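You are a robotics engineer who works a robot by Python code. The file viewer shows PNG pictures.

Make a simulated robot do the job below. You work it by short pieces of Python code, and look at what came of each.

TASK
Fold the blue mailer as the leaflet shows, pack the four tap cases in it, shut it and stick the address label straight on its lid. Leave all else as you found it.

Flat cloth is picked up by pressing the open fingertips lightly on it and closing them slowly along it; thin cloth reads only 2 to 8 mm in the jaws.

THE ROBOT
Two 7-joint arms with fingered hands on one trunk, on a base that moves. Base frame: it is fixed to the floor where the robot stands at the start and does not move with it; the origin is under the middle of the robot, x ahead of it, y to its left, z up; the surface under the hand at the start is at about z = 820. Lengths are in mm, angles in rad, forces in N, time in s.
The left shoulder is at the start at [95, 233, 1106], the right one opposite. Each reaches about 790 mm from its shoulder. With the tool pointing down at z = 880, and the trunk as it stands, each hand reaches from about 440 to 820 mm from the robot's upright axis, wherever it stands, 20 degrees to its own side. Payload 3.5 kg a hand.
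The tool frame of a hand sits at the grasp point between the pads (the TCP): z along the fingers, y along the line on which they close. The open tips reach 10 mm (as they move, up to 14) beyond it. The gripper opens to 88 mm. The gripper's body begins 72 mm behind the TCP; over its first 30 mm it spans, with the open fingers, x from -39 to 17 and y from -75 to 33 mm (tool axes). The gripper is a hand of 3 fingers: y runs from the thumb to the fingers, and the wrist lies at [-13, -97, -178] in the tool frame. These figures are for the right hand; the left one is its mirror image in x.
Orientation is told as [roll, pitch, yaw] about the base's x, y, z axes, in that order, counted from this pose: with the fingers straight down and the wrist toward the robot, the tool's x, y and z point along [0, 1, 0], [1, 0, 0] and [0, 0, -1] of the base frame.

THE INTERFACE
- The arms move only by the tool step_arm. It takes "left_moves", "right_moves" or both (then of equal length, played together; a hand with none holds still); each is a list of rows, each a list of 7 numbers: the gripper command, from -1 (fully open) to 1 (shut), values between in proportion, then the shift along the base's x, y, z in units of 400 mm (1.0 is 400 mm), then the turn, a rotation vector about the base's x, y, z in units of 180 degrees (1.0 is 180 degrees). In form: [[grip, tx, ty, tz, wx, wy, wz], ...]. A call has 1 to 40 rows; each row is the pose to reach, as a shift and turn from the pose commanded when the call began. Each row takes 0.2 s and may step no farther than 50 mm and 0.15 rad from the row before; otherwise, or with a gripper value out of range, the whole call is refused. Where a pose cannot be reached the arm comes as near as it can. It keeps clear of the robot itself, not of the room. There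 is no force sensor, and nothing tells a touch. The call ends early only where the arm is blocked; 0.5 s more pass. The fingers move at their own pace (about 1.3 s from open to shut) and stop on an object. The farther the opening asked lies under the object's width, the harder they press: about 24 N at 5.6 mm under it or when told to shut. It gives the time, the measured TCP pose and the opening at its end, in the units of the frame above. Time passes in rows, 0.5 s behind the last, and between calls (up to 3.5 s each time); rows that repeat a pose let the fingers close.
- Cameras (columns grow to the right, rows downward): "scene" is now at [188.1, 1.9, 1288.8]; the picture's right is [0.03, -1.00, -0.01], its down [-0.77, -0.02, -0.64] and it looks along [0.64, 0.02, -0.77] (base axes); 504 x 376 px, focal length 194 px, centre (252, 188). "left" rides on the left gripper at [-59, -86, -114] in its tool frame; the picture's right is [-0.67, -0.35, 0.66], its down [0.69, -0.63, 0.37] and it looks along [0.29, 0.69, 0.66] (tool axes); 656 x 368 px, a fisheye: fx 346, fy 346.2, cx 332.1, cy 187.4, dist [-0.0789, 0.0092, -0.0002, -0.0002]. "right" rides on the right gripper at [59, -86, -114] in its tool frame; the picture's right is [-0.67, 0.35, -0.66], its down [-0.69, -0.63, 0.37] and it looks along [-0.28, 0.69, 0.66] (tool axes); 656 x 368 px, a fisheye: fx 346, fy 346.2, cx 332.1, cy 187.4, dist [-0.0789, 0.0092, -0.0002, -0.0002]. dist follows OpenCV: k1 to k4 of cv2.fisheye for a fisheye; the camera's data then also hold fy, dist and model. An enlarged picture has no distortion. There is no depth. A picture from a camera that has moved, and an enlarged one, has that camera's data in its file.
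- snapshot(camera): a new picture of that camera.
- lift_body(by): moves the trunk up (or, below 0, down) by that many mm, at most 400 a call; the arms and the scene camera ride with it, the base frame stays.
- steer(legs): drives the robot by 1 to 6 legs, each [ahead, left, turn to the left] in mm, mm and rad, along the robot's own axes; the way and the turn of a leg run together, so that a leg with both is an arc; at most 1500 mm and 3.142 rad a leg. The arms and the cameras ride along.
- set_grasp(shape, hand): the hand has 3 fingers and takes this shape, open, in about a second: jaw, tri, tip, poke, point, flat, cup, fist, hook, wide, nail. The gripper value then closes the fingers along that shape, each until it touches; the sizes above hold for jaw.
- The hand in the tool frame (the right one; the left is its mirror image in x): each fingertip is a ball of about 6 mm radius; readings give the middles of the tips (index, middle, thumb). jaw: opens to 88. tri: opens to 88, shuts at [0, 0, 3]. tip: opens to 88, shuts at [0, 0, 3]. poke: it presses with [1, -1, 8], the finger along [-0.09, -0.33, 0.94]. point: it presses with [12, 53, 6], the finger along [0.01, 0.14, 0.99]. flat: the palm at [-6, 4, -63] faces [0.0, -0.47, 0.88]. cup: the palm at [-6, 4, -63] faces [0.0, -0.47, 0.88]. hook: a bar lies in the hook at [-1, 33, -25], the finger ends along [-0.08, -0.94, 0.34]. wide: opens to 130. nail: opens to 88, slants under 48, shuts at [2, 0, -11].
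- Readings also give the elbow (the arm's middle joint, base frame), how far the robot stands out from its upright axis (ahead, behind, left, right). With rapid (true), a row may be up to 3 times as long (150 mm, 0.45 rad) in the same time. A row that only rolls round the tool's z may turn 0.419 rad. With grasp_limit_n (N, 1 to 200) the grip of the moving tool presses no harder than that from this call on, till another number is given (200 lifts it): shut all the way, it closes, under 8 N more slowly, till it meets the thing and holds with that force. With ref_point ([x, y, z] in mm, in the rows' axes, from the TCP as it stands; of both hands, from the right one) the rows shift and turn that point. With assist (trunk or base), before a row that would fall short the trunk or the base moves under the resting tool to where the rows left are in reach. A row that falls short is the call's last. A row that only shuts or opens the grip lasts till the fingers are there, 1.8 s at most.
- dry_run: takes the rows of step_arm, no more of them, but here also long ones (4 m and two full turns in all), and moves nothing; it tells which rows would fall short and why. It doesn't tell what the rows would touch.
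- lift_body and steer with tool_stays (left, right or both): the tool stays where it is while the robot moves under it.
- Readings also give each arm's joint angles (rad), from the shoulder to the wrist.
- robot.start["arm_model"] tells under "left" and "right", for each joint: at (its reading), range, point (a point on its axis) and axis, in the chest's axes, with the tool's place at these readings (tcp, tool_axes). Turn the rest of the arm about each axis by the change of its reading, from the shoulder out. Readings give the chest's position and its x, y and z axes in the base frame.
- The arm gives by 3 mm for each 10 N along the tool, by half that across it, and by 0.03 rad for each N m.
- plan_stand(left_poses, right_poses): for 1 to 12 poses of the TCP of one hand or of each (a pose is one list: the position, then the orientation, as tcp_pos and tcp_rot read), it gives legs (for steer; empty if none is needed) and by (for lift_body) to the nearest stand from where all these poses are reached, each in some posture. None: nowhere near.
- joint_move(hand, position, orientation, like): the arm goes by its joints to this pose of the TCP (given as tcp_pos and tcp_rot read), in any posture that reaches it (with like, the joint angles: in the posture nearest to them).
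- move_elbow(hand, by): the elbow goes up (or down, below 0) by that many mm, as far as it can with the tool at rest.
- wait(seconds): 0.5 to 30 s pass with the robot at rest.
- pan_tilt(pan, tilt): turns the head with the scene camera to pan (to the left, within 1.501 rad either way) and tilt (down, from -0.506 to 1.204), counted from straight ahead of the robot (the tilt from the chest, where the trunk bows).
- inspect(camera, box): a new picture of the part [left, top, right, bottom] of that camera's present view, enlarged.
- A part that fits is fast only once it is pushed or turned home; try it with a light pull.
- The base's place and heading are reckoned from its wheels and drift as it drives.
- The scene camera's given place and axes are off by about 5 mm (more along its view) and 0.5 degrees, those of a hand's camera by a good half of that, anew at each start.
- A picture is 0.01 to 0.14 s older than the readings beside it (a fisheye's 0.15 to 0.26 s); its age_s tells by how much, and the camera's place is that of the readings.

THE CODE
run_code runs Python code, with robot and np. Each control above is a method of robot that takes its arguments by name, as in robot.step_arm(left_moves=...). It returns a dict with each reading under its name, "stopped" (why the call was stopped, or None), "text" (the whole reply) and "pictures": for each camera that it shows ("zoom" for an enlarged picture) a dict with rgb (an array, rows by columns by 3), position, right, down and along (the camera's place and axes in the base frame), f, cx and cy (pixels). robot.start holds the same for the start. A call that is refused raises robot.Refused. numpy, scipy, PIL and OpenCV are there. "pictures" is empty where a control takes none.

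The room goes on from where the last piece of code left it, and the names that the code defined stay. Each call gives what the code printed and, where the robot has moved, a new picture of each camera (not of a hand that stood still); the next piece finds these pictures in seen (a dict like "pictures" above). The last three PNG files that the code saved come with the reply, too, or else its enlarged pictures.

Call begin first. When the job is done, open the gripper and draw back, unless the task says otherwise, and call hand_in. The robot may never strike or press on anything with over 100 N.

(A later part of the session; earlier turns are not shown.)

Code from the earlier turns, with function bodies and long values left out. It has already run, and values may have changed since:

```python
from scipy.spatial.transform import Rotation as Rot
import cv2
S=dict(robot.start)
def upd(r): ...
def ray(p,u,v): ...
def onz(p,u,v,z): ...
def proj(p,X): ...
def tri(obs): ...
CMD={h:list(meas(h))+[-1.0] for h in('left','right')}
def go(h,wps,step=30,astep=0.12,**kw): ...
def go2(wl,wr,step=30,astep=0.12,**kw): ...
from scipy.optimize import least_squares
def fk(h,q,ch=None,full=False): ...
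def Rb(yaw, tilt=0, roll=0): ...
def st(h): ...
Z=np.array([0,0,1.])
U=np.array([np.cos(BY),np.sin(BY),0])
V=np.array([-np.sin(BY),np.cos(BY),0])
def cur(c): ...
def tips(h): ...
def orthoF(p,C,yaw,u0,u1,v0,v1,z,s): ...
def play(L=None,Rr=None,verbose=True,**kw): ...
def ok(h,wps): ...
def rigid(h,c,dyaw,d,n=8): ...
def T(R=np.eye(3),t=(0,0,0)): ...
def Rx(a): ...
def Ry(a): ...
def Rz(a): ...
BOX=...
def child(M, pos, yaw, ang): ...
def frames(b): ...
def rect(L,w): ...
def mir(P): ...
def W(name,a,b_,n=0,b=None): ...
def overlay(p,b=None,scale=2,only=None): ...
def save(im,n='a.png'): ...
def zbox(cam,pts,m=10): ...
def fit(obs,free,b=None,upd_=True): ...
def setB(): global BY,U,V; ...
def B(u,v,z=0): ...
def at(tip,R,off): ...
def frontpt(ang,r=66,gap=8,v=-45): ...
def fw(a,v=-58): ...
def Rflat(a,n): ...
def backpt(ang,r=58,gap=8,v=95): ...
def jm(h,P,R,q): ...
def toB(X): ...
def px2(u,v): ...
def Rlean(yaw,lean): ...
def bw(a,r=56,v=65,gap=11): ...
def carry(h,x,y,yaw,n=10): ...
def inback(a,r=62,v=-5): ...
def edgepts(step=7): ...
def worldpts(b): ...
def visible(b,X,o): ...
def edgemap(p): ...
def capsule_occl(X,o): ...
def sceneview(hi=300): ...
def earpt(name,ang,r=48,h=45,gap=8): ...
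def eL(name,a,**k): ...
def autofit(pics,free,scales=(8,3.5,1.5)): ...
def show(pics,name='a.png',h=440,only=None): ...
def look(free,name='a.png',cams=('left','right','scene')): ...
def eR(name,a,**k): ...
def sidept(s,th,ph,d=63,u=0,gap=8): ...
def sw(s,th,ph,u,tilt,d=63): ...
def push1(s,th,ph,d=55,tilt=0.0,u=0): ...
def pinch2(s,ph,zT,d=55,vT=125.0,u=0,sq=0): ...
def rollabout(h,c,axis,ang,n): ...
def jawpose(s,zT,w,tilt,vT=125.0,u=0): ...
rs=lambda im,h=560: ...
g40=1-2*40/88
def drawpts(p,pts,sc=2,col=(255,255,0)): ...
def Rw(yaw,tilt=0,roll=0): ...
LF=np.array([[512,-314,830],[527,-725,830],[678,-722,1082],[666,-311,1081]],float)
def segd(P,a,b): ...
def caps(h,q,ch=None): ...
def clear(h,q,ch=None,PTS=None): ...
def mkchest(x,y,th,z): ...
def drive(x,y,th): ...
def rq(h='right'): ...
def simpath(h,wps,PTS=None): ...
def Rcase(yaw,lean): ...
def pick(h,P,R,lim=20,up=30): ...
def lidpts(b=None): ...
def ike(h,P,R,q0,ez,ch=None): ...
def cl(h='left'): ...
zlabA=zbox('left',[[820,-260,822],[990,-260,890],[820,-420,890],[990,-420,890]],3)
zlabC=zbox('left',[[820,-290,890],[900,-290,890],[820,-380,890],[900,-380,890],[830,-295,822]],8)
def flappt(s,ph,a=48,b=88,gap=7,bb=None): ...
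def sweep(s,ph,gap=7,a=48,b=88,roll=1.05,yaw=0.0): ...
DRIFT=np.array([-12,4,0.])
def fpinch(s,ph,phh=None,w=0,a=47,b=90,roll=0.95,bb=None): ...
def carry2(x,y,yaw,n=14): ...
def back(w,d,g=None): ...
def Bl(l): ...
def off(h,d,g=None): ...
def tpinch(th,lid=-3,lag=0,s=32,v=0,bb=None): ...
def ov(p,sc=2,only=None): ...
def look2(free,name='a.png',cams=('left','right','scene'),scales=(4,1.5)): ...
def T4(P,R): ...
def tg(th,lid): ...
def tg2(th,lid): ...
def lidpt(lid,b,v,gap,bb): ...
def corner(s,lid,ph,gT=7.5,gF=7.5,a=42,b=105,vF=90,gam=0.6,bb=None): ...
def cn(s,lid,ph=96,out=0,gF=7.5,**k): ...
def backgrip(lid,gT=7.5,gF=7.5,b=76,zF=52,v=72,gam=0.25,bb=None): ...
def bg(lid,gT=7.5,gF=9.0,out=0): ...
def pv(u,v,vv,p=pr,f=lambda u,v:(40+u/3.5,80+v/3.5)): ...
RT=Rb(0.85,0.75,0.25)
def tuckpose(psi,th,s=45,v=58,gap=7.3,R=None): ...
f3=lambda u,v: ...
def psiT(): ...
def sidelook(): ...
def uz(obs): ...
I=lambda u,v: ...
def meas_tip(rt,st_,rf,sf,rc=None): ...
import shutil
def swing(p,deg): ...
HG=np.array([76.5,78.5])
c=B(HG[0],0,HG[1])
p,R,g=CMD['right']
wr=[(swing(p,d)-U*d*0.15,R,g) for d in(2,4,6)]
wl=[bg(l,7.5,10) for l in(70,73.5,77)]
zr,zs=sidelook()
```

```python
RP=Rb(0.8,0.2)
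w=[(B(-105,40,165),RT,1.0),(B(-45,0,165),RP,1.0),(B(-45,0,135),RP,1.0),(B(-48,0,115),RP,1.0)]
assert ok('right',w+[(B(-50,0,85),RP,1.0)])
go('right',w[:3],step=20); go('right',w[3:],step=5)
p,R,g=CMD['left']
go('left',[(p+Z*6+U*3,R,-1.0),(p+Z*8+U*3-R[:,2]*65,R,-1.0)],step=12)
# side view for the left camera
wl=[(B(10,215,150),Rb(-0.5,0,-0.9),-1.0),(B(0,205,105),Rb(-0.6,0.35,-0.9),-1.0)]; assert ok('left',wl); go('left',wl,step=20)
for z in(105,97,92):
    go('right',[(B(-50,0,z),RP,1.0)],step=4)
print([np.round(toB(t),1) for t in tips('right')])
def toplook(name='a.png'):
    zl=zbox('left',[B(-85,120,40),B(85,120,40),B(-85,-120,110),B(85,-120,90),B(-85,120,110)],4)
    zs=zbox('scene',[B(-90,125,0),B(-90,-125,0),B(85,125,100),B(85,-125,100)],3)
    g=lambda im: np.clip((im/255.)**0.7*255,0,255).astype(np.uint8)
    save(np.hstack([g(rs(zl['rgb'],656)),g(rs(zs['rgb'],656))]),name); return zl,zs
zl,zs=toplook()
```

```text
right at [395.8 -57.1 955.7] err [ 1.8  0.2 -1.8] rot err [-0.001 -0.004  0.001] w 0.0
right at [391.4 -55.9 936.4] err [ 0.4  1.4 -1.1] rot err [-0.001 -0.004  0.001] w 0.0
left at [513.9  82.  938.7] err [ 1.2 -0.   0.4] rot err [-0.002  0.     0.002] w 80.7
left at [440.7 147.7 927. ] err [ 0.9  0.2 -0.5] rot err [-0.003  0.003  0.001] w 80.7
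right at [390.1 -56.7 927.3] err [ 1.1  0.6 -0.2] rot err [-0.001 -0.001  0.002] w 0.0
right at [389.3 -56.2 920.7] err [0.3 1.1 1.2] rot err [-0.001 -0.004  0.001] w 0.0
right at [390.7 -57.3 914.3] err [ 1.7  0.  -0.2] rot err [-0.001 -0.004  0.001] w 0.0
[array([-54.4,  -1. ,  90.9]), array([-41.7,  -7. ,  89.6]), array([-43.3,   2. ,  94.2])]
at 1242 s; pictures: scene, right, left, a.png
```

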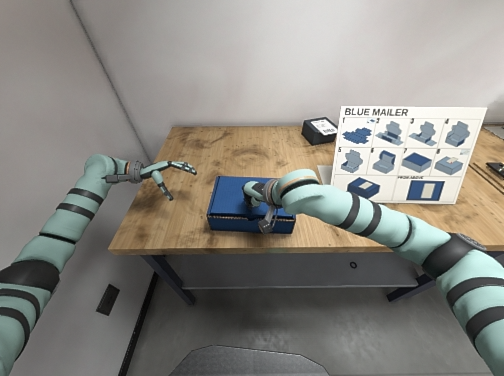

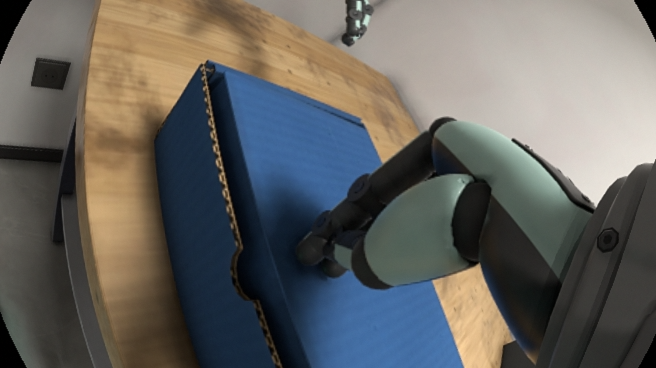

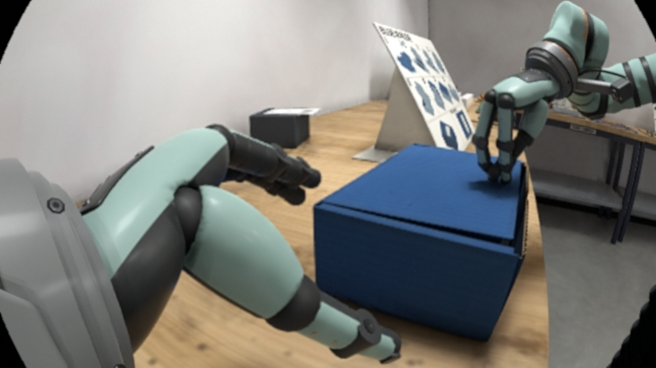

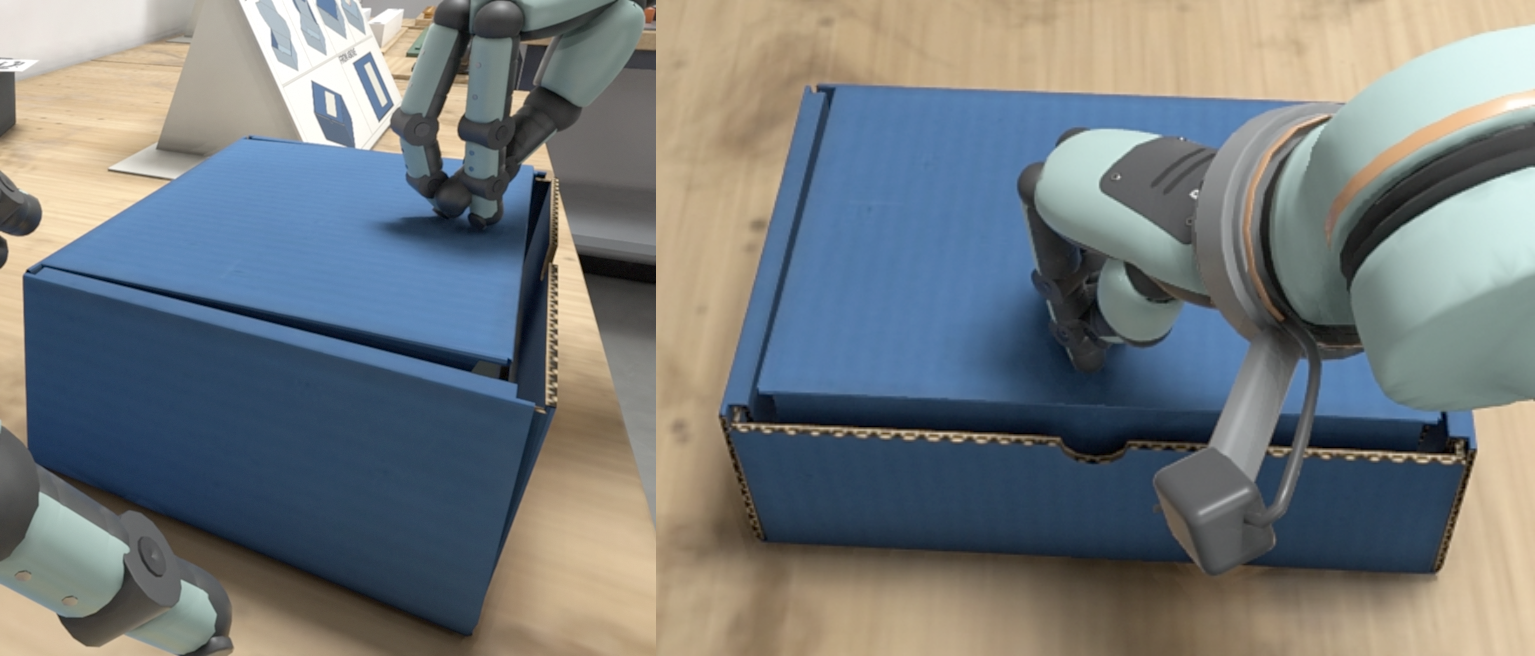

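```python
for z in(89,86.5,84.5,83):
    go('right',[(B(-50,0,z),RP,1.0)],step=2)
    if S['right_tcp_pos'][2]-CMD['right'][0][2]>3.5: break
print([np.round(toB(t),1) for t in tips('right')])
zl,zs=toplook('b.png')
upd(robot.wait(seconds=6))
go('right',[(B(-50,0,100),RP,1.0),(B(-50,-10,135),RP,1.0),(B(-50,-150,150),RP,1.0)],step=15)
zl,zs=toplook('a.png')
```

```text
right at [390.3 -55.5 910.9] err [ 1.3  1.8 -0.6] rot err [-0.001 -0.004  0.001] w 0.0
right at [389.6 -56.2 909.4] err [0.6 1.1 0.4] rot err [-0.002 -0.002  0.001] w 0.0
right at [389.9 -55.8 906.7] err [ 0.9  1.5 -0.3] rot err [-0.001 -0.004  0.001] w 0.0
right at [389.  -56.2 905.4] err [-0.   1.1 -0.1] rot err [-0.001 -0.004  0.001] w 0.0
[array([-56.1,   0.1,  82. ]), array([-43.4,  -5.9,  80.7]), array([-45. ,   3.1,  85.3])]
right at [ 387.9 -206.5  971.3] err [-0.5  0.8 -1.2] rot err [ 0.001 -0.003  0.002] w 0.0
at 1257 s; pictures: scene, right, b.png, a.png
```

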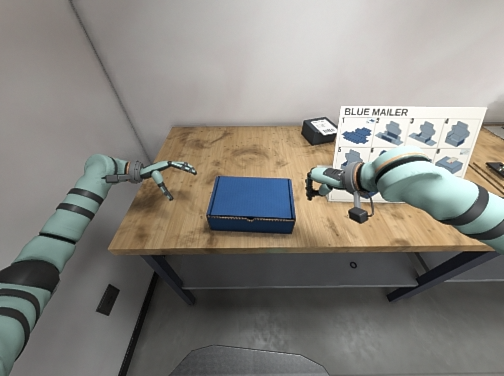

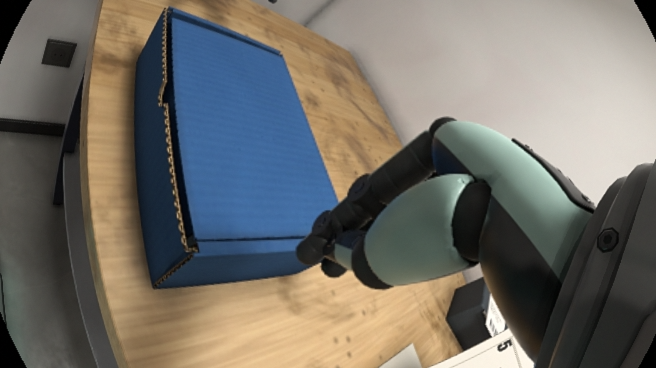

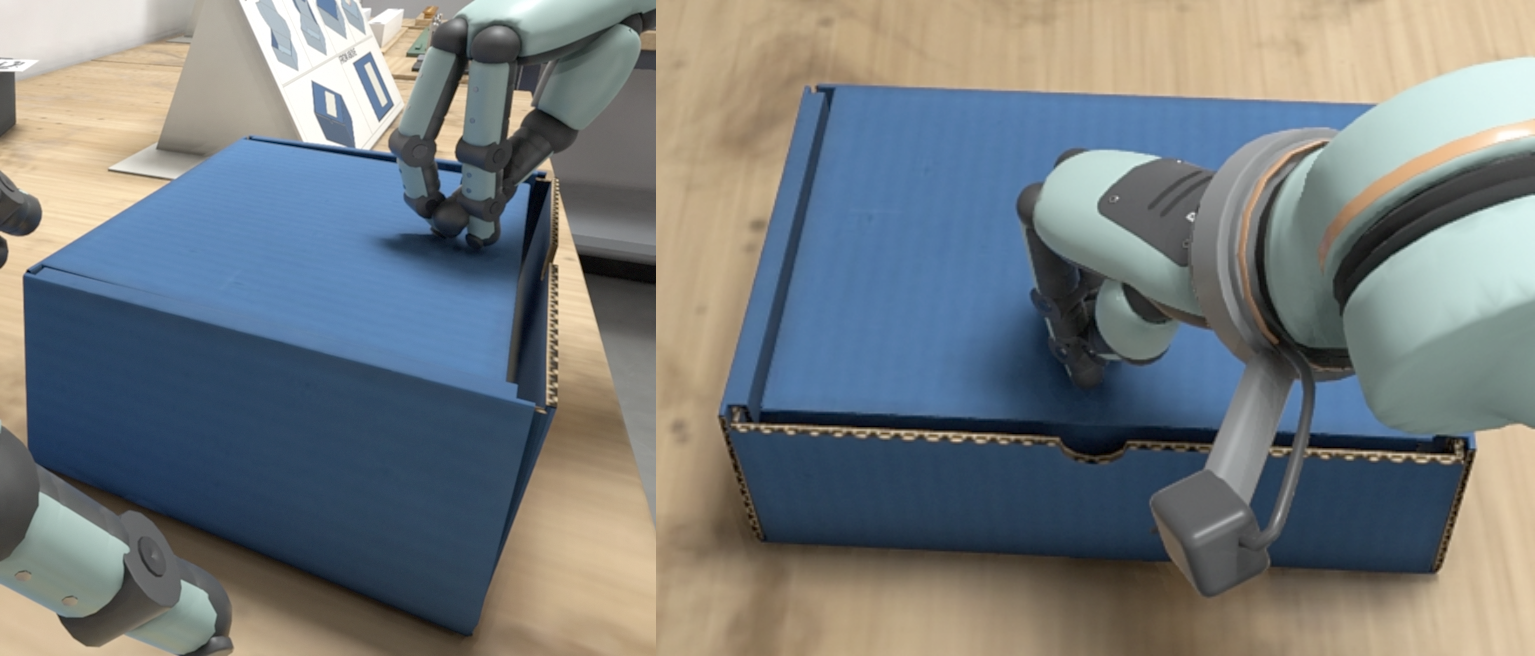

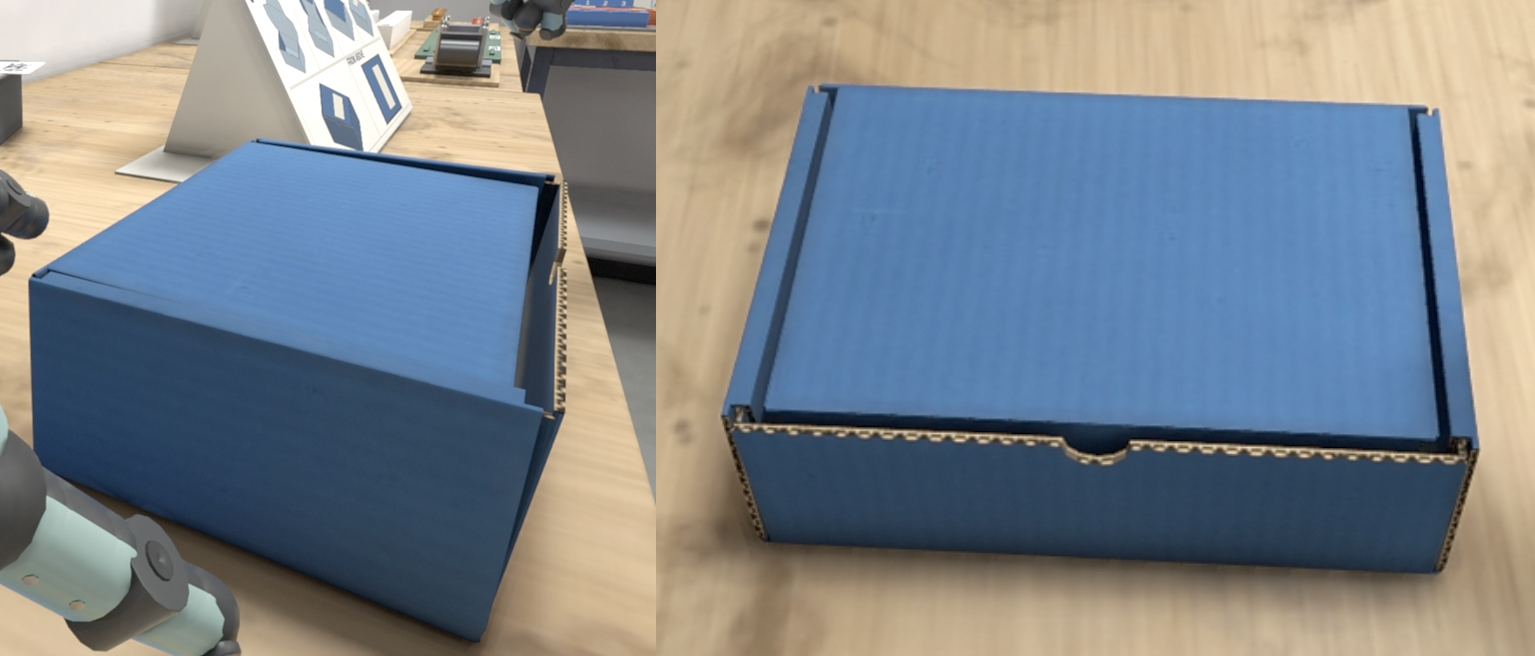

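```python
for zz in(888,890.6):
    C=np.array([onz(zlabA,u,v,zz) for u,v in((425,152),(281,70),(152,303),(278,413))])
    print(np.round(C,1),[round(np.linalg.norm(C[i]-C[(i+1)%4]),1) for i in range(4)])
e=(C[2]+C[3]-C[0]-C[1]); e/=np.linalg.norm(e); print('dir',e,np.arctan2(e[1],e[0]))
nl=(C[0]+C[1])/2; l=np.cross(Z,e)
for n,(u,v),zz in(('bar front L',(422,224),888),('bar back L',(412,241),888),('bar front R',(235,109),888),('top FL',(430,260),886),('top FR',(216,120),886),('top BR',(100,333),886),('top BL',(290,511),886),('bottom FL',(515,292),821.5)):
    X=onz(zlabA,u,v,zz); print(n,np.round(X,1),round((X-nl)@e,1),round((X-nl)@l,1))
print(tri([(zlabA,281,70),(zlabC,213*zlabC['rgb'].shape[0]/656,57*zlabC['rgb'].shape[0]/656)]),tri([(zlabA,425,152),(zlabC,380,121)]))
z=zbox('left',[[800,-260,822],[990,-260,900],[800,-420,900],[990,-420,822]],3); save(z['rgb'])
z2=zbox('scene',[[800,-260,822],[990,-260,900],[800,-420,900],[990,-420,822]],3); save(z2['rgb'],'b.png')
```

```text
[[ 807.2 -330.2  888. ]
 [ 836.  -400.9  888. ]
 [ 941.6 -358.2  888. ]
 [ 912.7 -287.4  888. ]] [np.float64(76.4), np.float64(114.0), np.float64(76.5), np.float64(113.9)]
[[ 806.5 -328.9  890.6]
 [ 835.1 -399.1  890.6]
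 [ 940.1 -356.6  890.6]
 [ 911.3 -286.3  890.6]] [np.float64(75.9), np.float64(113.3), np.float64(76.0), np.float64(113.2)]
dir [ 9.26702225e-01  3.75796469e-01 -1.00412576e-15] 0.38525609133219324
bar front L [ 824.  -309.2  888. ] 23.5 49.6
bar back L [ 830.8 -306.6  888. ] 30.8 49.4
bar front R [ 862.8 -402.3  888. ] 24.6 -51.3
top FL [ 829.8 -297.7  886. ] 33.3 58.1
top FR [ 873.9 -406.2  886. ] 33.3 -59.0
top BR [ 973.3 -365.2  886. ] 140.8 -58.4
top BL [ 928.1 -256.9  886. ] 139.7 58.9
bottom FL [ 828.3 -294.9  821.5] 32.9 61.3
(array([ 833.71135017, -397.82688285,  892.63048115]), array([0.8, 0.8])) (array([ 805.23130501, -327.8242463 ,  892.75113088]), array([0.7, 0.7]))
at 1260 s; pictures: a.png, b.png
```

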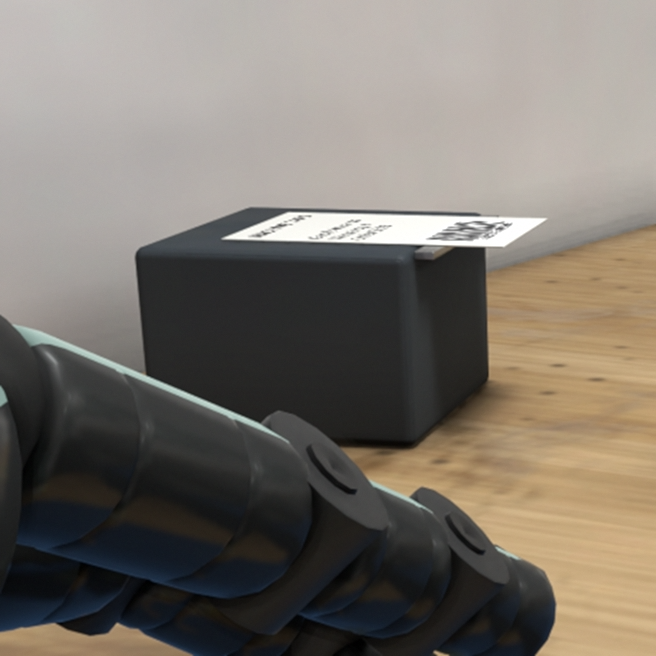

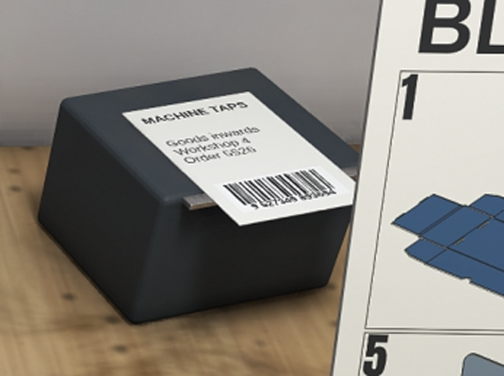

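```python
go('right',[(B(-90,-110,150),RP,1.0)],step=25)
upd(robot.pan_tilt(pan=-0.55,tilt=0.6))
L0,L1,L2,L3=LF+DRIFT
def lp(s,t): return (1-s)*((1-t)*L0+t*L3)+s*((1-t)*L1+t*L2)
ims=[]
for (s0,s1,t0,t1) in((0.52,0.98,0.0,0.36),(0.04,0.5,0.0,0.36),(0.72,1.0,0.3,0.62)):
    z=zbox('scene',[lp(s0,t0),lp(s1,t0),lp(s0,t1),lp(s1,t1)],0)
    ss,tt=np.meshgrid(np.linspace(s0,s1,int((s1-s0)*411*3.4)),np.linspace(t1,t0,int((t1-t0)*294*3.4)))
    X=lp(ss.reshape(-1,1),tt.reshape(-1,1)); uv=proj(z,X).reshape(ss.shape+(2,)).astype(np.float32)
    ims.append(rs(cv2.remap(z['rgb'],uv[...,0],uv[...,1],cv2.INTER_CUBIC),380))
save(np.hstack(ims))
```

```text
right at [ 350.1 -166.2  971.2] err [ 1.5  0.9 -1.3] rot err [-0.002 -0.002  0.001] w 0.0
at 1265 s; pictures: scene, right, a.png
```

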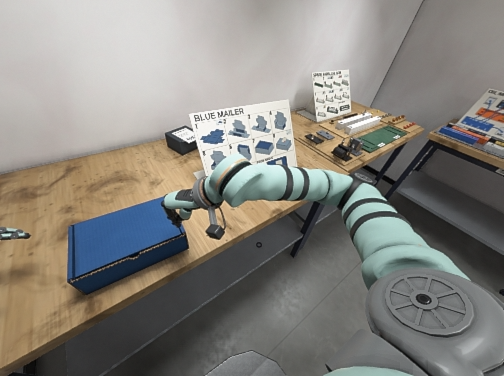

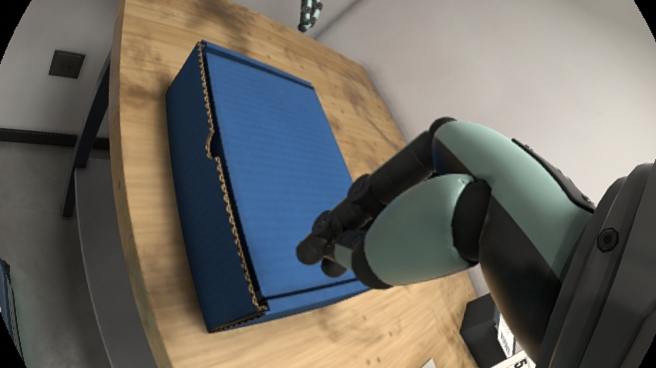

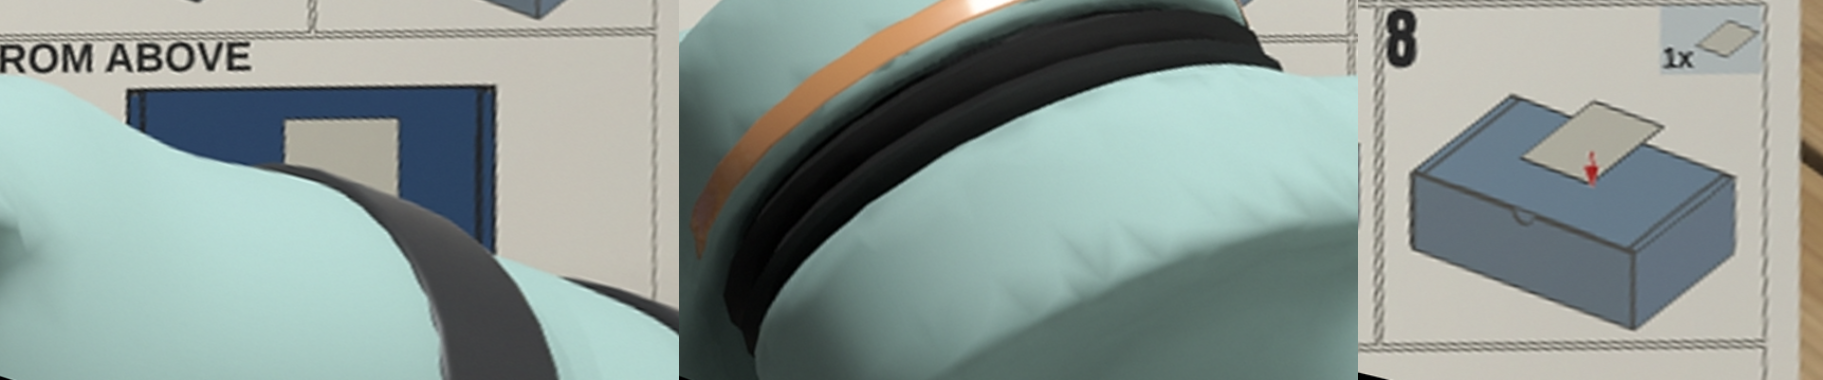

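```python
LAB=dict(near=np.array([820.0,-363.5,892.0]),yaw=0.385)
def Rlab(eta,gam):
    h=np.array([np.cos(eta),np.sin(eta),0]); z=np.cos(gam)*h-np.sin(gam)*Z; y=-np.sin(gam)*h-np.cos(gam)*Z
    return np.stack([np.cross(y,z),y,z],1)
def labgrip(de=10.5,dl=0,eta=-0.8,gam=0.17):
    e=np.array([np.cos(LAB['yaw']),np.sin(LAB['yaw']),0]); l=np.cross(Z,e); R=Rlab(eta,gam)
    return LAB['near']+e*de+l*dl-R@np.array([0,0,3.]),R
P,R=labgrip()
for (x,y,th) in[(95,-300,-0.4),(95,-250,-0.4),(95,-220,-0.6),(100,-300,-0.2)]:
    ch=mkchest(x,y,th,1137)
    for ez in(1000,1080,1160):
        q,ep,er=ike('left',P,R,rq('left'),ez,ch); pts=fk('left',q,ch,True)[2]
        print((x,y,th),round(ep),np.round(q,2),np.round(pts[3]),'d',round(np.linalg.norm(pts[5]-pts[1])),list(clear('left',q,ch).values()))
print(S['chest position'],rq('left'))
```

```text
(95, -300, -0.4) 0 [ 1.93  0.86 -2.43  1.41  2.85  0.06  2.57] [ 558. -114. 1221.] d 485 [198, 36, 47, 140, 96, 106, 119]
(95, -300, -0.4) 0 [ 1.93  0.86 -2.43  1.41  2.85  0.06  2.58] [ 558. -115. 1221.] d 485 [198, 35, 47, 140, 96, 105, 119]
(95, -300, -0.4) 0 [ 1.93  0.86 -2.44  1.41  2.85  0.06  2.58] [ 558. -116. 1222.] d 485 [197, 35, 46, 140, 96, 105, 119]
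(95, -250, -0.4) 0 [ 1.95  0.7  -2.47  1.31  2.85  0.04  2.72] [ 555. -112. 1217.] d 501 [199, 36, 47, 140, 96, 106, 119]
(95, -250, -0.4) 0 [ 1.95  0.7  -2.48  1.31  2.85  0.04  2.73] [ 555. -113. 1217.] d 501 [198, 35, 46, 140, 96, 105, 119]
(95, -250, -0.4) 0 [ 1.96  0.69 -2.48  1.31  2.85  0.04  2.73] [ 555. -114. 1218.] d 501 [198, 35, 46, 140, 96, 105, 119]
(95, -220, -0.6) 1 [ 1.98  0.93 -2.56  1.49  2.85  0.18  2.65] [ 586. -109. 1235.] d 470 [201, 41, 51, 143, 97, 106, 120]
(95, -220, -0.6) 0 [ 1.98  0.93 -2.56  1.49  2.85  0.18  2.65] [ 586. -109. 1235.] d 470 [201, 41, 51, 143, 97, 106, 120]
(95, -220, -0.6) 0 [ 1.98  0.93 -2.56  1.49  2.85  0.18  2.65] [ 586. -109. 1235.] d 470 [201, 41, 51, 143, 97, 106, 120]
(100, -300, -0.2) 0 [ 1.86  0.59 -2.25  1.14  2.49 -0.14  2.99] [ 529. -104. 1186.] d 525 [202, 37, 47, 141, 96, 106, 119]
(100, -300, -0.2) 0 [ 1.87  0.59 -2.26  1.14  2.49 -0.14  2.99] [ 529. -105. 1187.] d 525 [202, 36, 47, 140, 96, 106, 119]
(100, -300, -0.2) 0 [ 1.87  0.58 -2.27  1.14  2.5  -0.13  2.99] [ 528. -106. 1188.] d 525 [201, 35, 46, 140, 96, 105, 119]
[-79.0, -97.0, 1130.6] [ 0.668  0.794 -0.106  1.262  2.508 -1.583  0.033]
at 1265 s; pictures: none, as the robot has not moved
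```

```python
for (x,y,th) in[(95,-300,-0.4),(95,-250,-0.6)]:
    ch=mkchest(x,y,th,1131); print(x,y,th)
    for q0 in([0.7,1.2,-0.3,1.4,1.6,-0.7,1.9],[0.7,0.8,0.0,1.4,0.8,-0.9,2.6],[0.7,1.2,-0.3,1.4,-1.6,0.7,-1.0],[0.7,1.2,-0.3,1.4,1.6,0.7,-2.5],[0.7,1.2,-0.3,1.4,-1.6,-0.7,0.5]):
      for ez in(960,1060):
        q,ep,er=ike('left',P,R,np.array(q0),ez,ch); pts=fk('left',q,ch,True)[2]
        print(round(ep),np.round(q,2),np.round(pts[3]),list(clear('left',q,ch).values())[:4])
```

```text
95 -300 -0.4
0 [ 1.95  0.87 -2.44  1.43  2.85  0.06  2.58] [ 558. -114. 1220.] [198, 36, 47, 141]
0 [ 1.96  0.87 -2.45  1.43  2.85  0.06  2.59] [ 558. -115. 1221.] [198, 35, 47, 140]
0 [ 1.16 -0.26  1.06  1.44  0.33 -1.71  2.68] [ 430. -295.  960.] [70, -13, 46, 139]
0 [ 1.63 -0.32  1.84  1.44 -0.13 -1.49  2.16] [ 440. -348. 1060.] [114, -28, 46, 139]
0 [ 0.85  0.67 -0.37  1.42 -2.7   1.28 -0.31] [506. -56. 960.] [202, 44, 46, 139]
0 [ 1.14  0.99 -1.04  1.44 -2.27  0.84  0.16] [ 543.  -21. 1060.] [240, 44, 46, 139]
0 [ 0.85  0.67 -0.36  1.42  1.16 -1.28 -2.73] [506. -56. 960.] [202, 44, 46, 139]
0 [ 1.14  0.99 -1.04  1.44  1.31 -0.84 -2.54] [ 543.  -21. 1060.] [240, 44, 46, 139]
0 [ 0.85  0.67 -0.37  1.42 -2.7   1.28 -0.31] [506. -56. 960.] [202, 44, 46, 139]
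0 [ 1.14  0.99 -1.04  1.44 -2.27  0.84  0.16] [ 543.  -21. 1060.] [240, 44, 46, 139]
95 -250 -0.6
1 [ 2.    1.03 -2.56  1.57  2.85  0.19  2.57] [ 587. -110. 1236.] [201, 40, 50, 143]
0 [ 2.    1.03 -2.56  1.57  2.85  0.19  2.57] [ 587. -110. 1236.] [201, 40, 50, 143]
0 [ 1.17 -0.24  1.22  1.59  0.29 -1.74  2.65] [ 432. -307.  960.] [68, -18, 46, 139]
0 [ 1.62 -0.24  1.89  1.59 -0.11 -1.52  2.15] [ 443. -356. 1060.] [112, -31, 46, 139]
0 [ 0.69  0.82 -0.28  1.57 -2.73  1.29 -0.14] [537. -29. 960.] [223, 44, 46, 139]
0 [ 0.96  1.16 -0.89  1.58 -2.41  0.89  0.33] [ 5.75e+02 -1.00e+00  1.06e+03] [250, 44, 46, 139]
0 [ 0.69  0.82 -0.28  1.56  1.13 -1.29 -2.56] [537. -29. 960.] [223, 44, 46, 139]
0 [ 0.96  1.16 -0.89  1.58  1.2  -0.89 -2.34] [ 5.75e+02 -1.00e+00  1.06e+03] [250, 44, 46, 139]
0 [ 0.69  0.82 -0.28  1.57 -2.73  1.29 -0.14] [537. -29. 960.] [223, 44, 46, 139]
0 [ 0.96  1.16 -0.89  1.58 -2.41  0.89  0.33] [ 5.75e+02 -1.00e+00  1.06e+03] [250, 44, 46, 139]
at 1265 s; pictures: none, as the robot has not moved
```

```python
def placeR(beta,Rg,yawlab):
    Q=Rz(BOX['yaw'])@Ry(beta)@Rz(-yawlab); return Q@Rg
Rpl=placeR(0.26,R,LAB['yaw']); Ppl=B(-41.5,-19,104.5)
for ez in(950,1030,1100):
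    q,ep,er=ike('left',Ppl,Rpl,np.array([0.85,0.67,-0.37,1.42,-2.5,1.1,-0.1]),ez); pts=fk('left',q,None,True)[2]
    print(round(ep),np.round(q,2),np.round(pts[3]),np.round(toB(pts[5])))
# travel pose, in the robot's present frame
x0,y0,t0=S['robot x, y, heading']
Ptr=np.array([x0+500,y0+250,1080.]); Rtr=Rlab(-0.75,0.17)
qt,ep,er=ike('left',Ptr,Rtr,np.array([1.14,0.99,-1.04,1.44,-2.27,0.84,0.16]),1080); print(np.round(qt,2),ep)
go('left',[(np.array([420,170,1080.]),CMD['left'][1],-1.0)],step=25)
q0=rq('left')
for t in np.linspace(0,1,7):
    qq=q0+(qt-q0)*t; Pp,_,pts=fk('left',qq,None,True); print(np.round(Pp),np.round(pts[3]),np.round(pts[5]))
```

```text
0 [ 0.86  0.59 -0.5   1.84 -2.38  1.74 -0.64] [185. 261. 950.] [-78. 123. 244.]
0 [ 1.08  0.85 -0.87  1.86 -1.98  1.29 -0.4 ] [ 207.  306. 1030.] [-78. 123. 244.]
0 [ 1.34  0.98 -1.23  1.87 -1.69  0.96 -0.31] [ 222.  315. 1100.] [-78. 123. 244.]
[ 0.66  1.32 -0.07  2.12 -2.02  1.51 -0.37] 4.8142718060807174e-12
left at [ 420.5  170.4 1080.4] err [0.5 0.4 0.4] rot err [-0.001  0.005  0.002] w 80.7
[ 417.  171. 1083.] [ 134.  377. 1029.] [ 397.  364. 1144.]
[ 513.  224. 1072.] [ 126.  385. 1036.] [ 381.  348. 1163.]
[ 559.  280. 1155.] [ 117.  393. 1044.] [ 363.  330. 1178.]
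[ 523.  249. 1263.] [ 108.  401. 1052.] [ 344.  311. 1189.]
[ 447.  150. 1274.] [ 100.  408. 1061.] [ 324.  291. 1198.]
[ 402.   97. 1177.] [  91.  414. 1070.] [ 302.  271. 1203.]
[ 404.  152. 1080.] [  83.  419. 1080.] [ 279.  251. 1206.]
at 1269 s; pictures: scene, left
```

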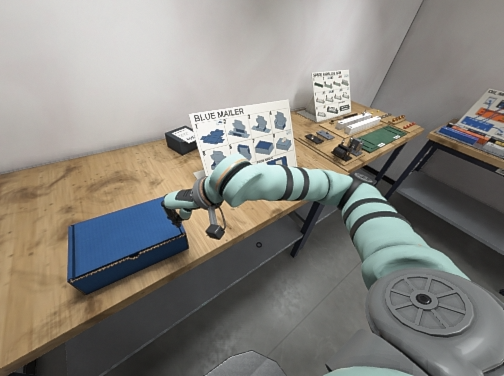

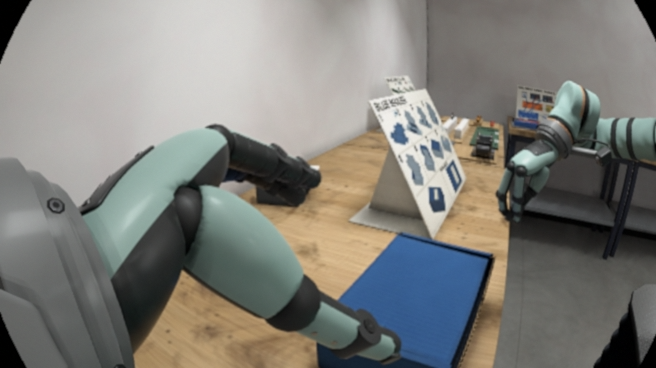

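```python
jm('left',Ptr,Rtr,qt); CMD['left'][2]=-1.0
w=[(np.array([x0+400,y0-200,1030.]),Rw(0.9),-1.0)]; assert ok('right',w); go('right',w,step=25)
drive(-20,-300,0.0)
x0,y0,t0=S['robot x, y, heading']
w=[(np.array([x0+490,y0+340,1050.]),Rlab(-0.5,0.17),g40)]; assert ok('left',w); go('left',w,step=25)
drive(95,-300,-0.4)
upd(robot.pan_tilt(pan=0.35,tilt=0.6))
print(S['left_tcp_pos'],S['right_tcp_pos']); cl('left'); cl('right')
```

```text
left [404.6, 151.5, 1079.6] [0.667, 1.447, -0.155, 2.129, -1.887, 1.34, -0.318] [69.2, 426.0, 1117.8]
right at [ 305.2 -298.2 1030.9] err [1.  0.  0.9] rot err [ 0.002 -0.002 -0.001] w 45.4
base [-27.0, -296.5, 0.002] None
left at [ 461.9   46.3 1052.7] err [-1.1  2.8  2.7] rot err [-0.001  0.002  0.001] w 38.0
base [95.1, -300.9, -0.401] None
[676.7, -173.2, 1050.9] [391.2, -644.1, 1028.7]
[ 0.08  1.5   0.32  2.15 -1.92  1.24 -0.23] elb [390.7, 160.0, 1109.5] d 330 leaf [369, 233, 176, 228, 160, 134, 115] lid [49, -14, 36, 101, 78, 104, 125]
[ 0.98  1.52 -0.49  2.31  2.04 -1.3   0.55] elb [74.5, -849.5, 1154.0] d 291 leaf [472, 319, 254, 315, 200, 154, 230] lid [568, 591, 532, 546, 500, 485, 548]
at 1285 s; pictures: scene, right, left
```

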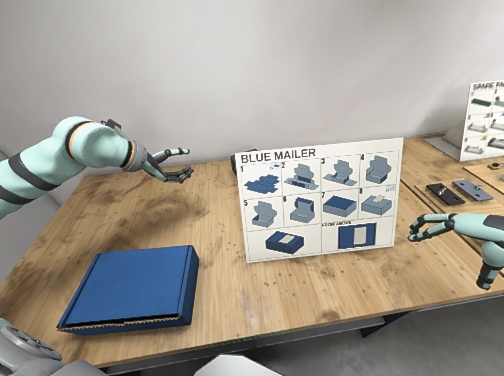

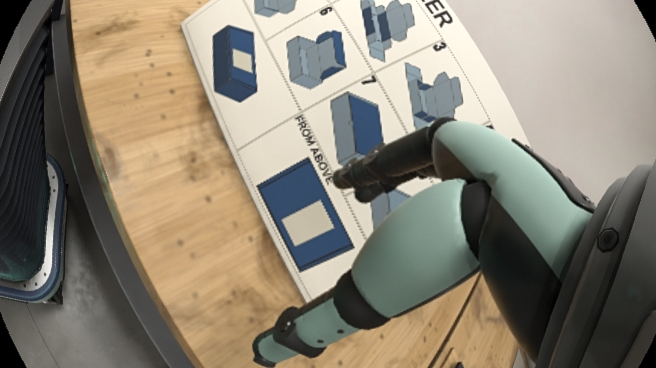

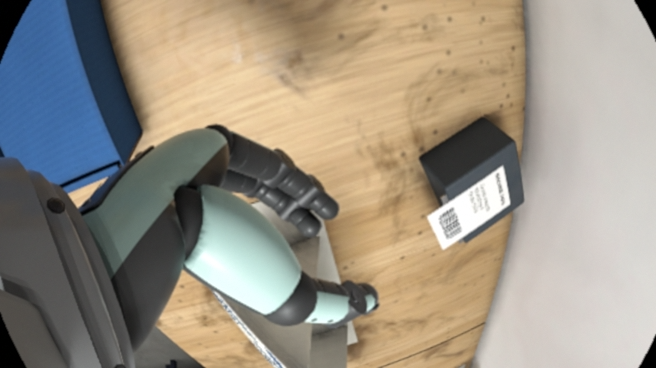

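```python
LP=np.array([B(u,v,80) for u in range(-80,81,20) for v in range(-120,121,20)])
LB=[[795,-320,892],[830,-410,892],[945,-360,892],[915,-280,892],[825,-290,822]]
zA=zbox('left',LB,4)
P,R=labgrip()
w=[((740,-230,990),R,g40),(P-R[:,2]*95+Z*5,R,g40)]
simpath('left',w); assert ok('left',w+[(P,R)]); go('left',w,step=20); cl('left')
zB=zbox('left',LB,4)
save(np.hstack([zA['rgb'],zB['rgb']]))
```

```text
sim [ 1.16  1.33 -1.22  1.83 -2.29  0.72  0.46] 0.0 {'up': 318, 'fore': 70, 'wr': 67, 'cam': 126, 'hand': 97, 'fing': 104, 'th': 97}
left at [ 762.2 -287.9  914.2] err [-0.2  2.4  0.6] rot err [ 0.003  0.003 -0.003] w 37.2
[ 0.7   1.09 -0.51  1.83 -2.48  1.15  0.02] elb [480.1, 54.1, 1015.8] d 403 leaf [309, 74, 70, 128, 98, 107, 114] lid [54, 60, 132, 191, 160, 185, 198]
at 1288 s; pictures: scene, left, a.png
```

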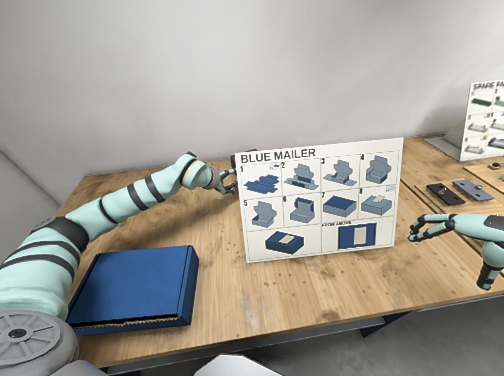

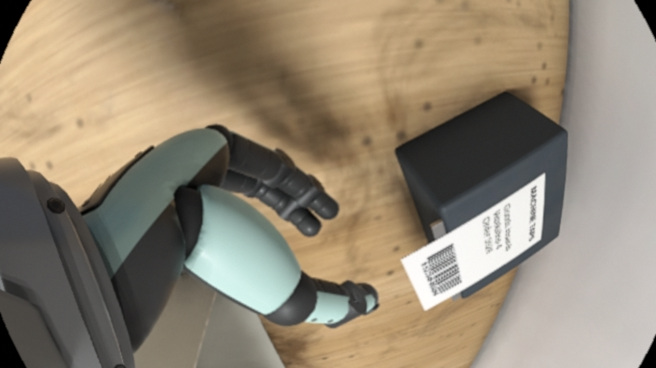

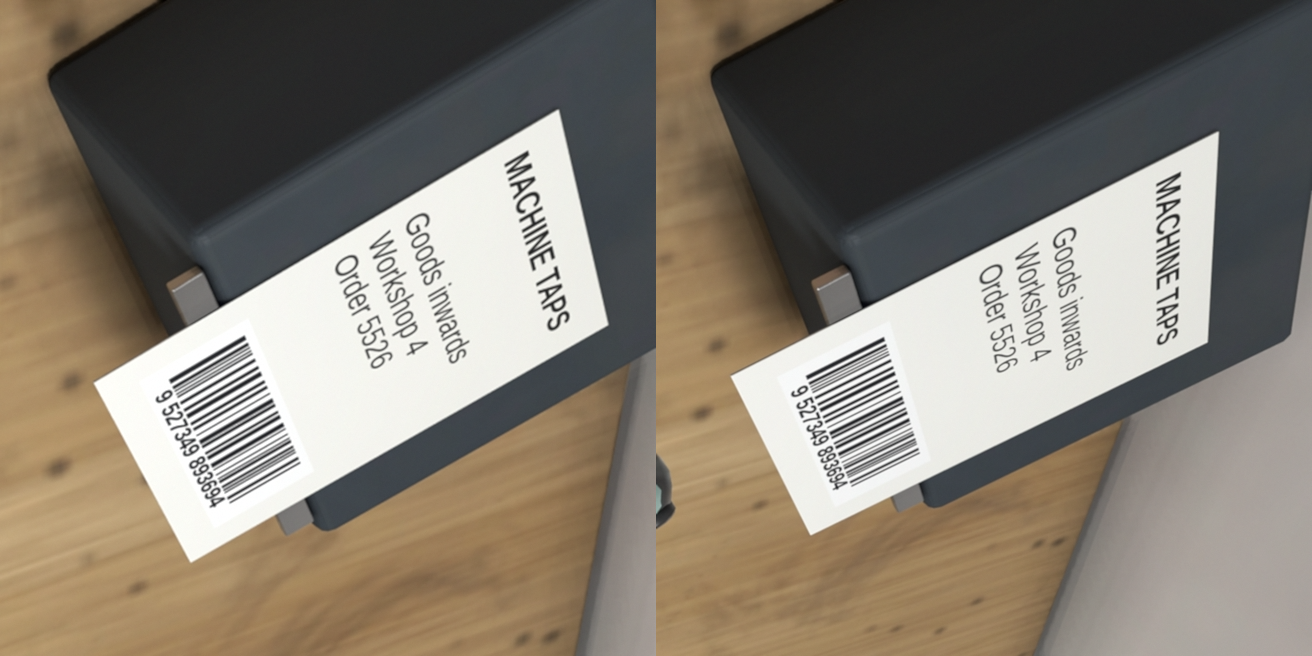

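```python
def labcorners(x,L=113.3,Wd=76):
    R=Rz(x[3])@Ry(x[4] if len(x)>4 else 0)@Rx(x[5] if len(x)>5 else 0)
    return np.array([x[:3]+R@np.array(c) for c in([0,Wd/2,0],[0,-Wd/2,0],[L,-Wd/2,0],[L,Wd/2,0])])
def fitlab(obs,x0,fixz=None):
    def f(x):
        C=labcorners(x); out=[]
        for p,pts in obs:
            for c,uv in zip(C,pts):
                if uv is None: continue
                o,d=ray(p,*uv); e=c-o; out+=list(e-(e@d)*d)
        if fixz is not None: out.append((x[2]-fixz)*10)
        return np.array(out)
    s=least_squares(f,x0,x_scale=[1,1,1]+[0.01]*(len(x0)-3)); print(np.round(s.x,3),'rms',np.round(np.sqrt(np.mean(s.fun**2)),2)); return s.x
oA=(zA,[(94,382),(191,562),(608,324),(558,110)]); oB=(zB,[(731-656,376),(811-656,535),(1208-656,342),(1218-656,131)])
x0=np.array([820,-363,892,0.385])
fitlab([oA],x0);xb=fitlab([oB],x0);fitlab([oA,oB],x0);fitlab([oB],x0,892)
e=np.array([np.cos(xb[3]),np.sin(xb[3]),0])
for n,uv,dz in(('bar front L',(812-656,281),-1),('bar front R',(897-656,511),-1)):
    X=onz(zB,*uv,xb[2]+dz); print(n,round((X-xb[:3])@e,1),round((X-xb[:3])@np.cross(Z,e),1))
print('table',[np.round(onz(zB,712-656,76,z),1) for z in(821.5,)], onz(zA,48,76,821.5))
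```

```text
[ 8.22898e+02 -3.64736e+02  8.94102e+02  3.86000e-01] rms 0.16
[ 8.23923e+02 -3.66453e+02  8.93223e+02  3.89000e-01] rms 0.13
[ 8.23527e+02 -3.65755e+02  8.93461e+02  3.87000e-01] rms 0.2
[ 8.24973e+02 -3.67840e+02  8.92009e+02  3.91000e-01] rms 0.31
bar front L 23.5 52.7
bar front R 23.8 -48.2
table [array([ 832.3, -299.7,  821.5])] [ 831.29888268 -297.3100766   821.5       ]
at 1288 s; pictures: none, as the robot has not moved
```

```python
LAB=dict(near=np.array([823.7,-366.2,893.2]),yaw=0.388)
P,R=labgrip(de=10,dl=3); g30=1-2*30/88
h=np.array([np.cos(-0.8),np.sin(-0.8),0])
go('left',[(P-h*45,R,g30)],step=15); cl('left')
e=np.array(S['left_tcp_pos'])-CMD['left'][0]
go('left',[(P-h*15-e*0.5,R,g30),(P-e*0.5,R,g30)],step=8); cl('left')
def tolab(X): 
    e=np.array([np.cos(LAB['yaw']),np.sin(LAB['yaw']),0]); d=np.array(X)-LAB['near']; return np.round([d@e,d@np.cross(Z,e),d[2]],1)
print([tolab(t) for t in tips('left')])
zC=zbox('left',LB,4); save(zC['rgb'])
```

```text
left at [ 799.  -325.3  894.5] err [ 0.6 -0.1  0.8] rot err [ 0.003  0.003 -0.003] w 30.5
[ 0.82  0.94 -0.59  1.62 -2.49  1.11 -0.05] elb [501.6, 9.1, 1003.7] d 448 leaf [269, 50, 52, 130, 102, 100, 119] lid [41, 47, 152, 218, 194, 232, 239]
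left at [ 832.1 -357.5  895. ] err [ 2.6 -0.   1.7] rot err [0.002 0.002 0.001] w 31.5
[ 0.95  0.83 -0.64  1.41 -2.48  1.1  -0.11] elb [520.7, -34.5, 1007.0] d 485 leaf [225, 44, 46, 139, 99, 109, 122] lid [43, 49, 186, 255, 236, 275, 282]
[array([ 15.2,   7.6, -18.8]), array([  3.3,   2.2, -20.2]), array([13.3,  0.1, 23.1])]
at 1291 s; pictures: scene, left, a.png
```

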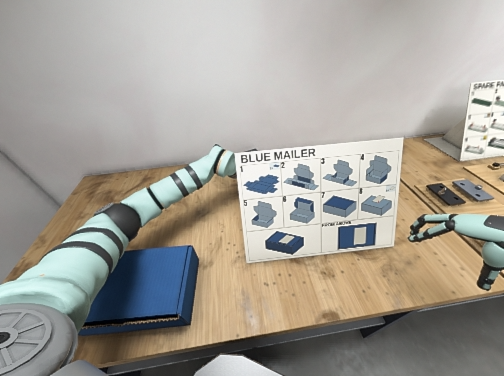

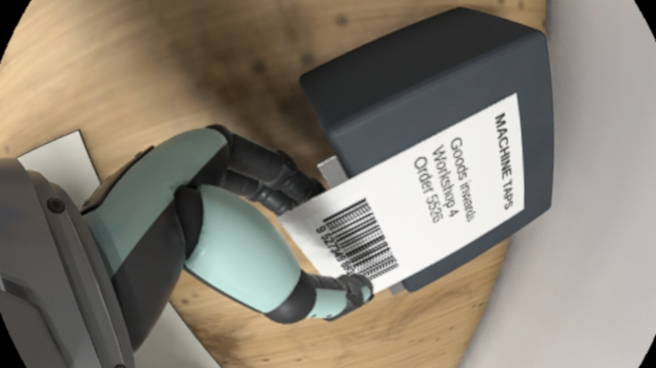

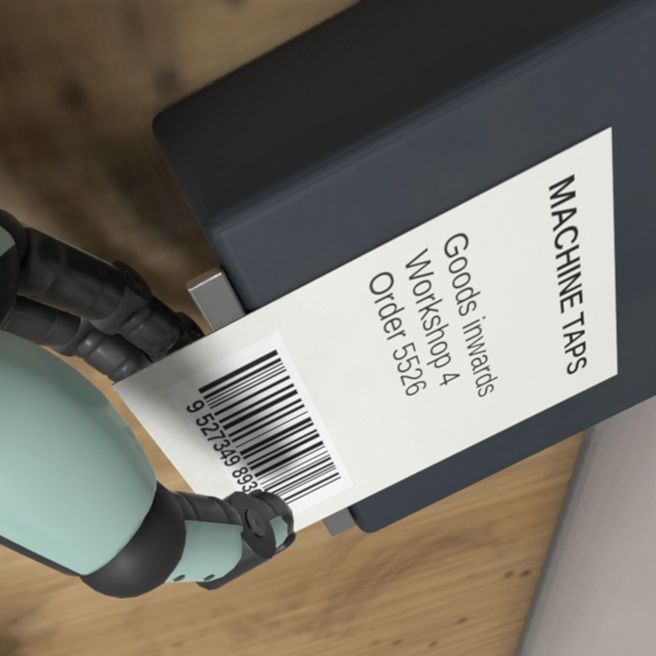

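```python
xc=fitlab([(zC,[(113,384),None,(617,374),(611,127)])],np.r_[LAB['near'],LAB['yaw']])
LAB=dict(near=(xc[:3]*2+LAB['near'])/3,yaw=xc[3])
P,R=labgrip(de=10,dl=3); e=np.array(S['left_tcp_pos'])-CMD['left'][0]
g12=1-2*12/88
go('left',[(P-e,R,g30),(P-e,R,g12),(P-e,R,g12)],step=4); print([tolab(t) for t in tips('left')])
zD=zbox('left',LB,4); save(zD['rgb'])
```

```text
[ 8.25344e+02 -3.67817e+02  8.93730e+02  3.85000e-01] rms 0.09
left at [ 830.8 -357.9  892.5] err [2.6 0.7 0.1] rot err [0.002 0.002 0.003] w 9.6
[array([ 14.2,   6.4, -13. ]), array([  1.8,   1.6, -13.2]), array([11.1,  1.7, 11.7])]
at 1293 s; pictures: scene, left, a.png
```

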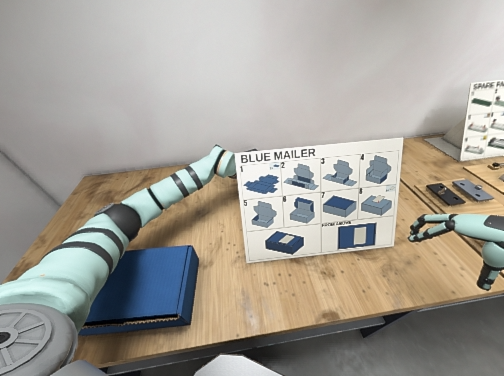

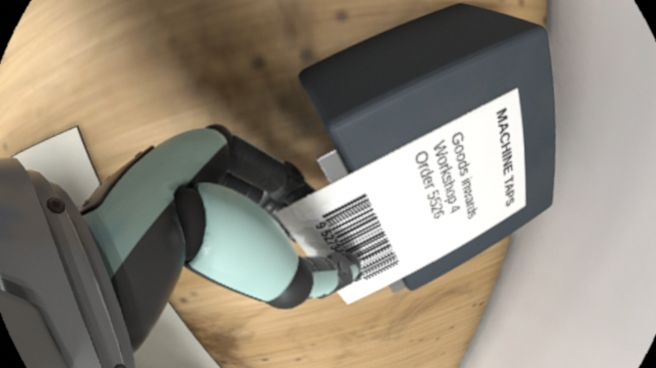

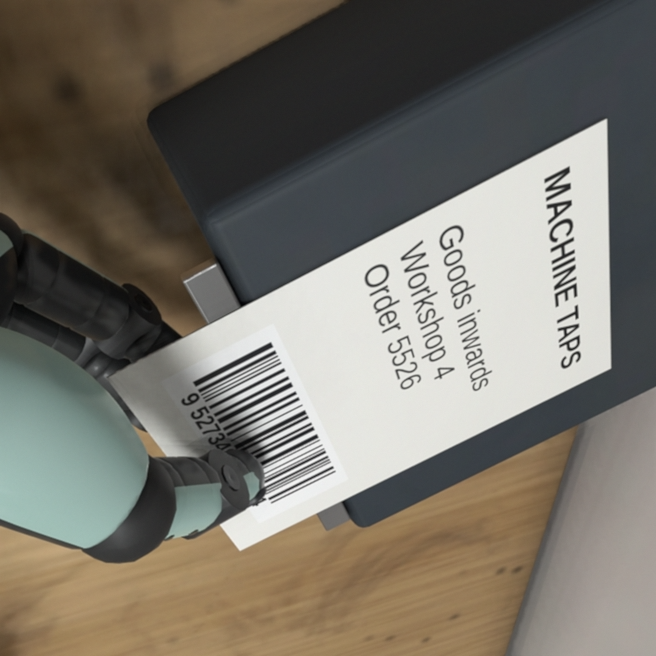

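```python
go('left',[(None,None,1.0)],grasp_limit_n=15); print([tolab(t) for t in tips('left')],S['left_fingertips'])
zD=zbox('left',LB,4); save(zD['rgb'])
```

```text
left at [ 830.9 -358.7  894.8] err [ 2.7 -0.1  2.4] rot err [0.002 0.001 0.003] w 0.6
[array([13.6,  6.6, -1.8]), array([ 1.2,  1.1, -2.9]), array([10.5,  2.7,  7. ])] [[-4.7, 2.9, 1.4], [8.8, 3.9, 2.0], [-0.4, -6.2, 2.3]]
at 1294 s; pictures: scene, left, a.png
```

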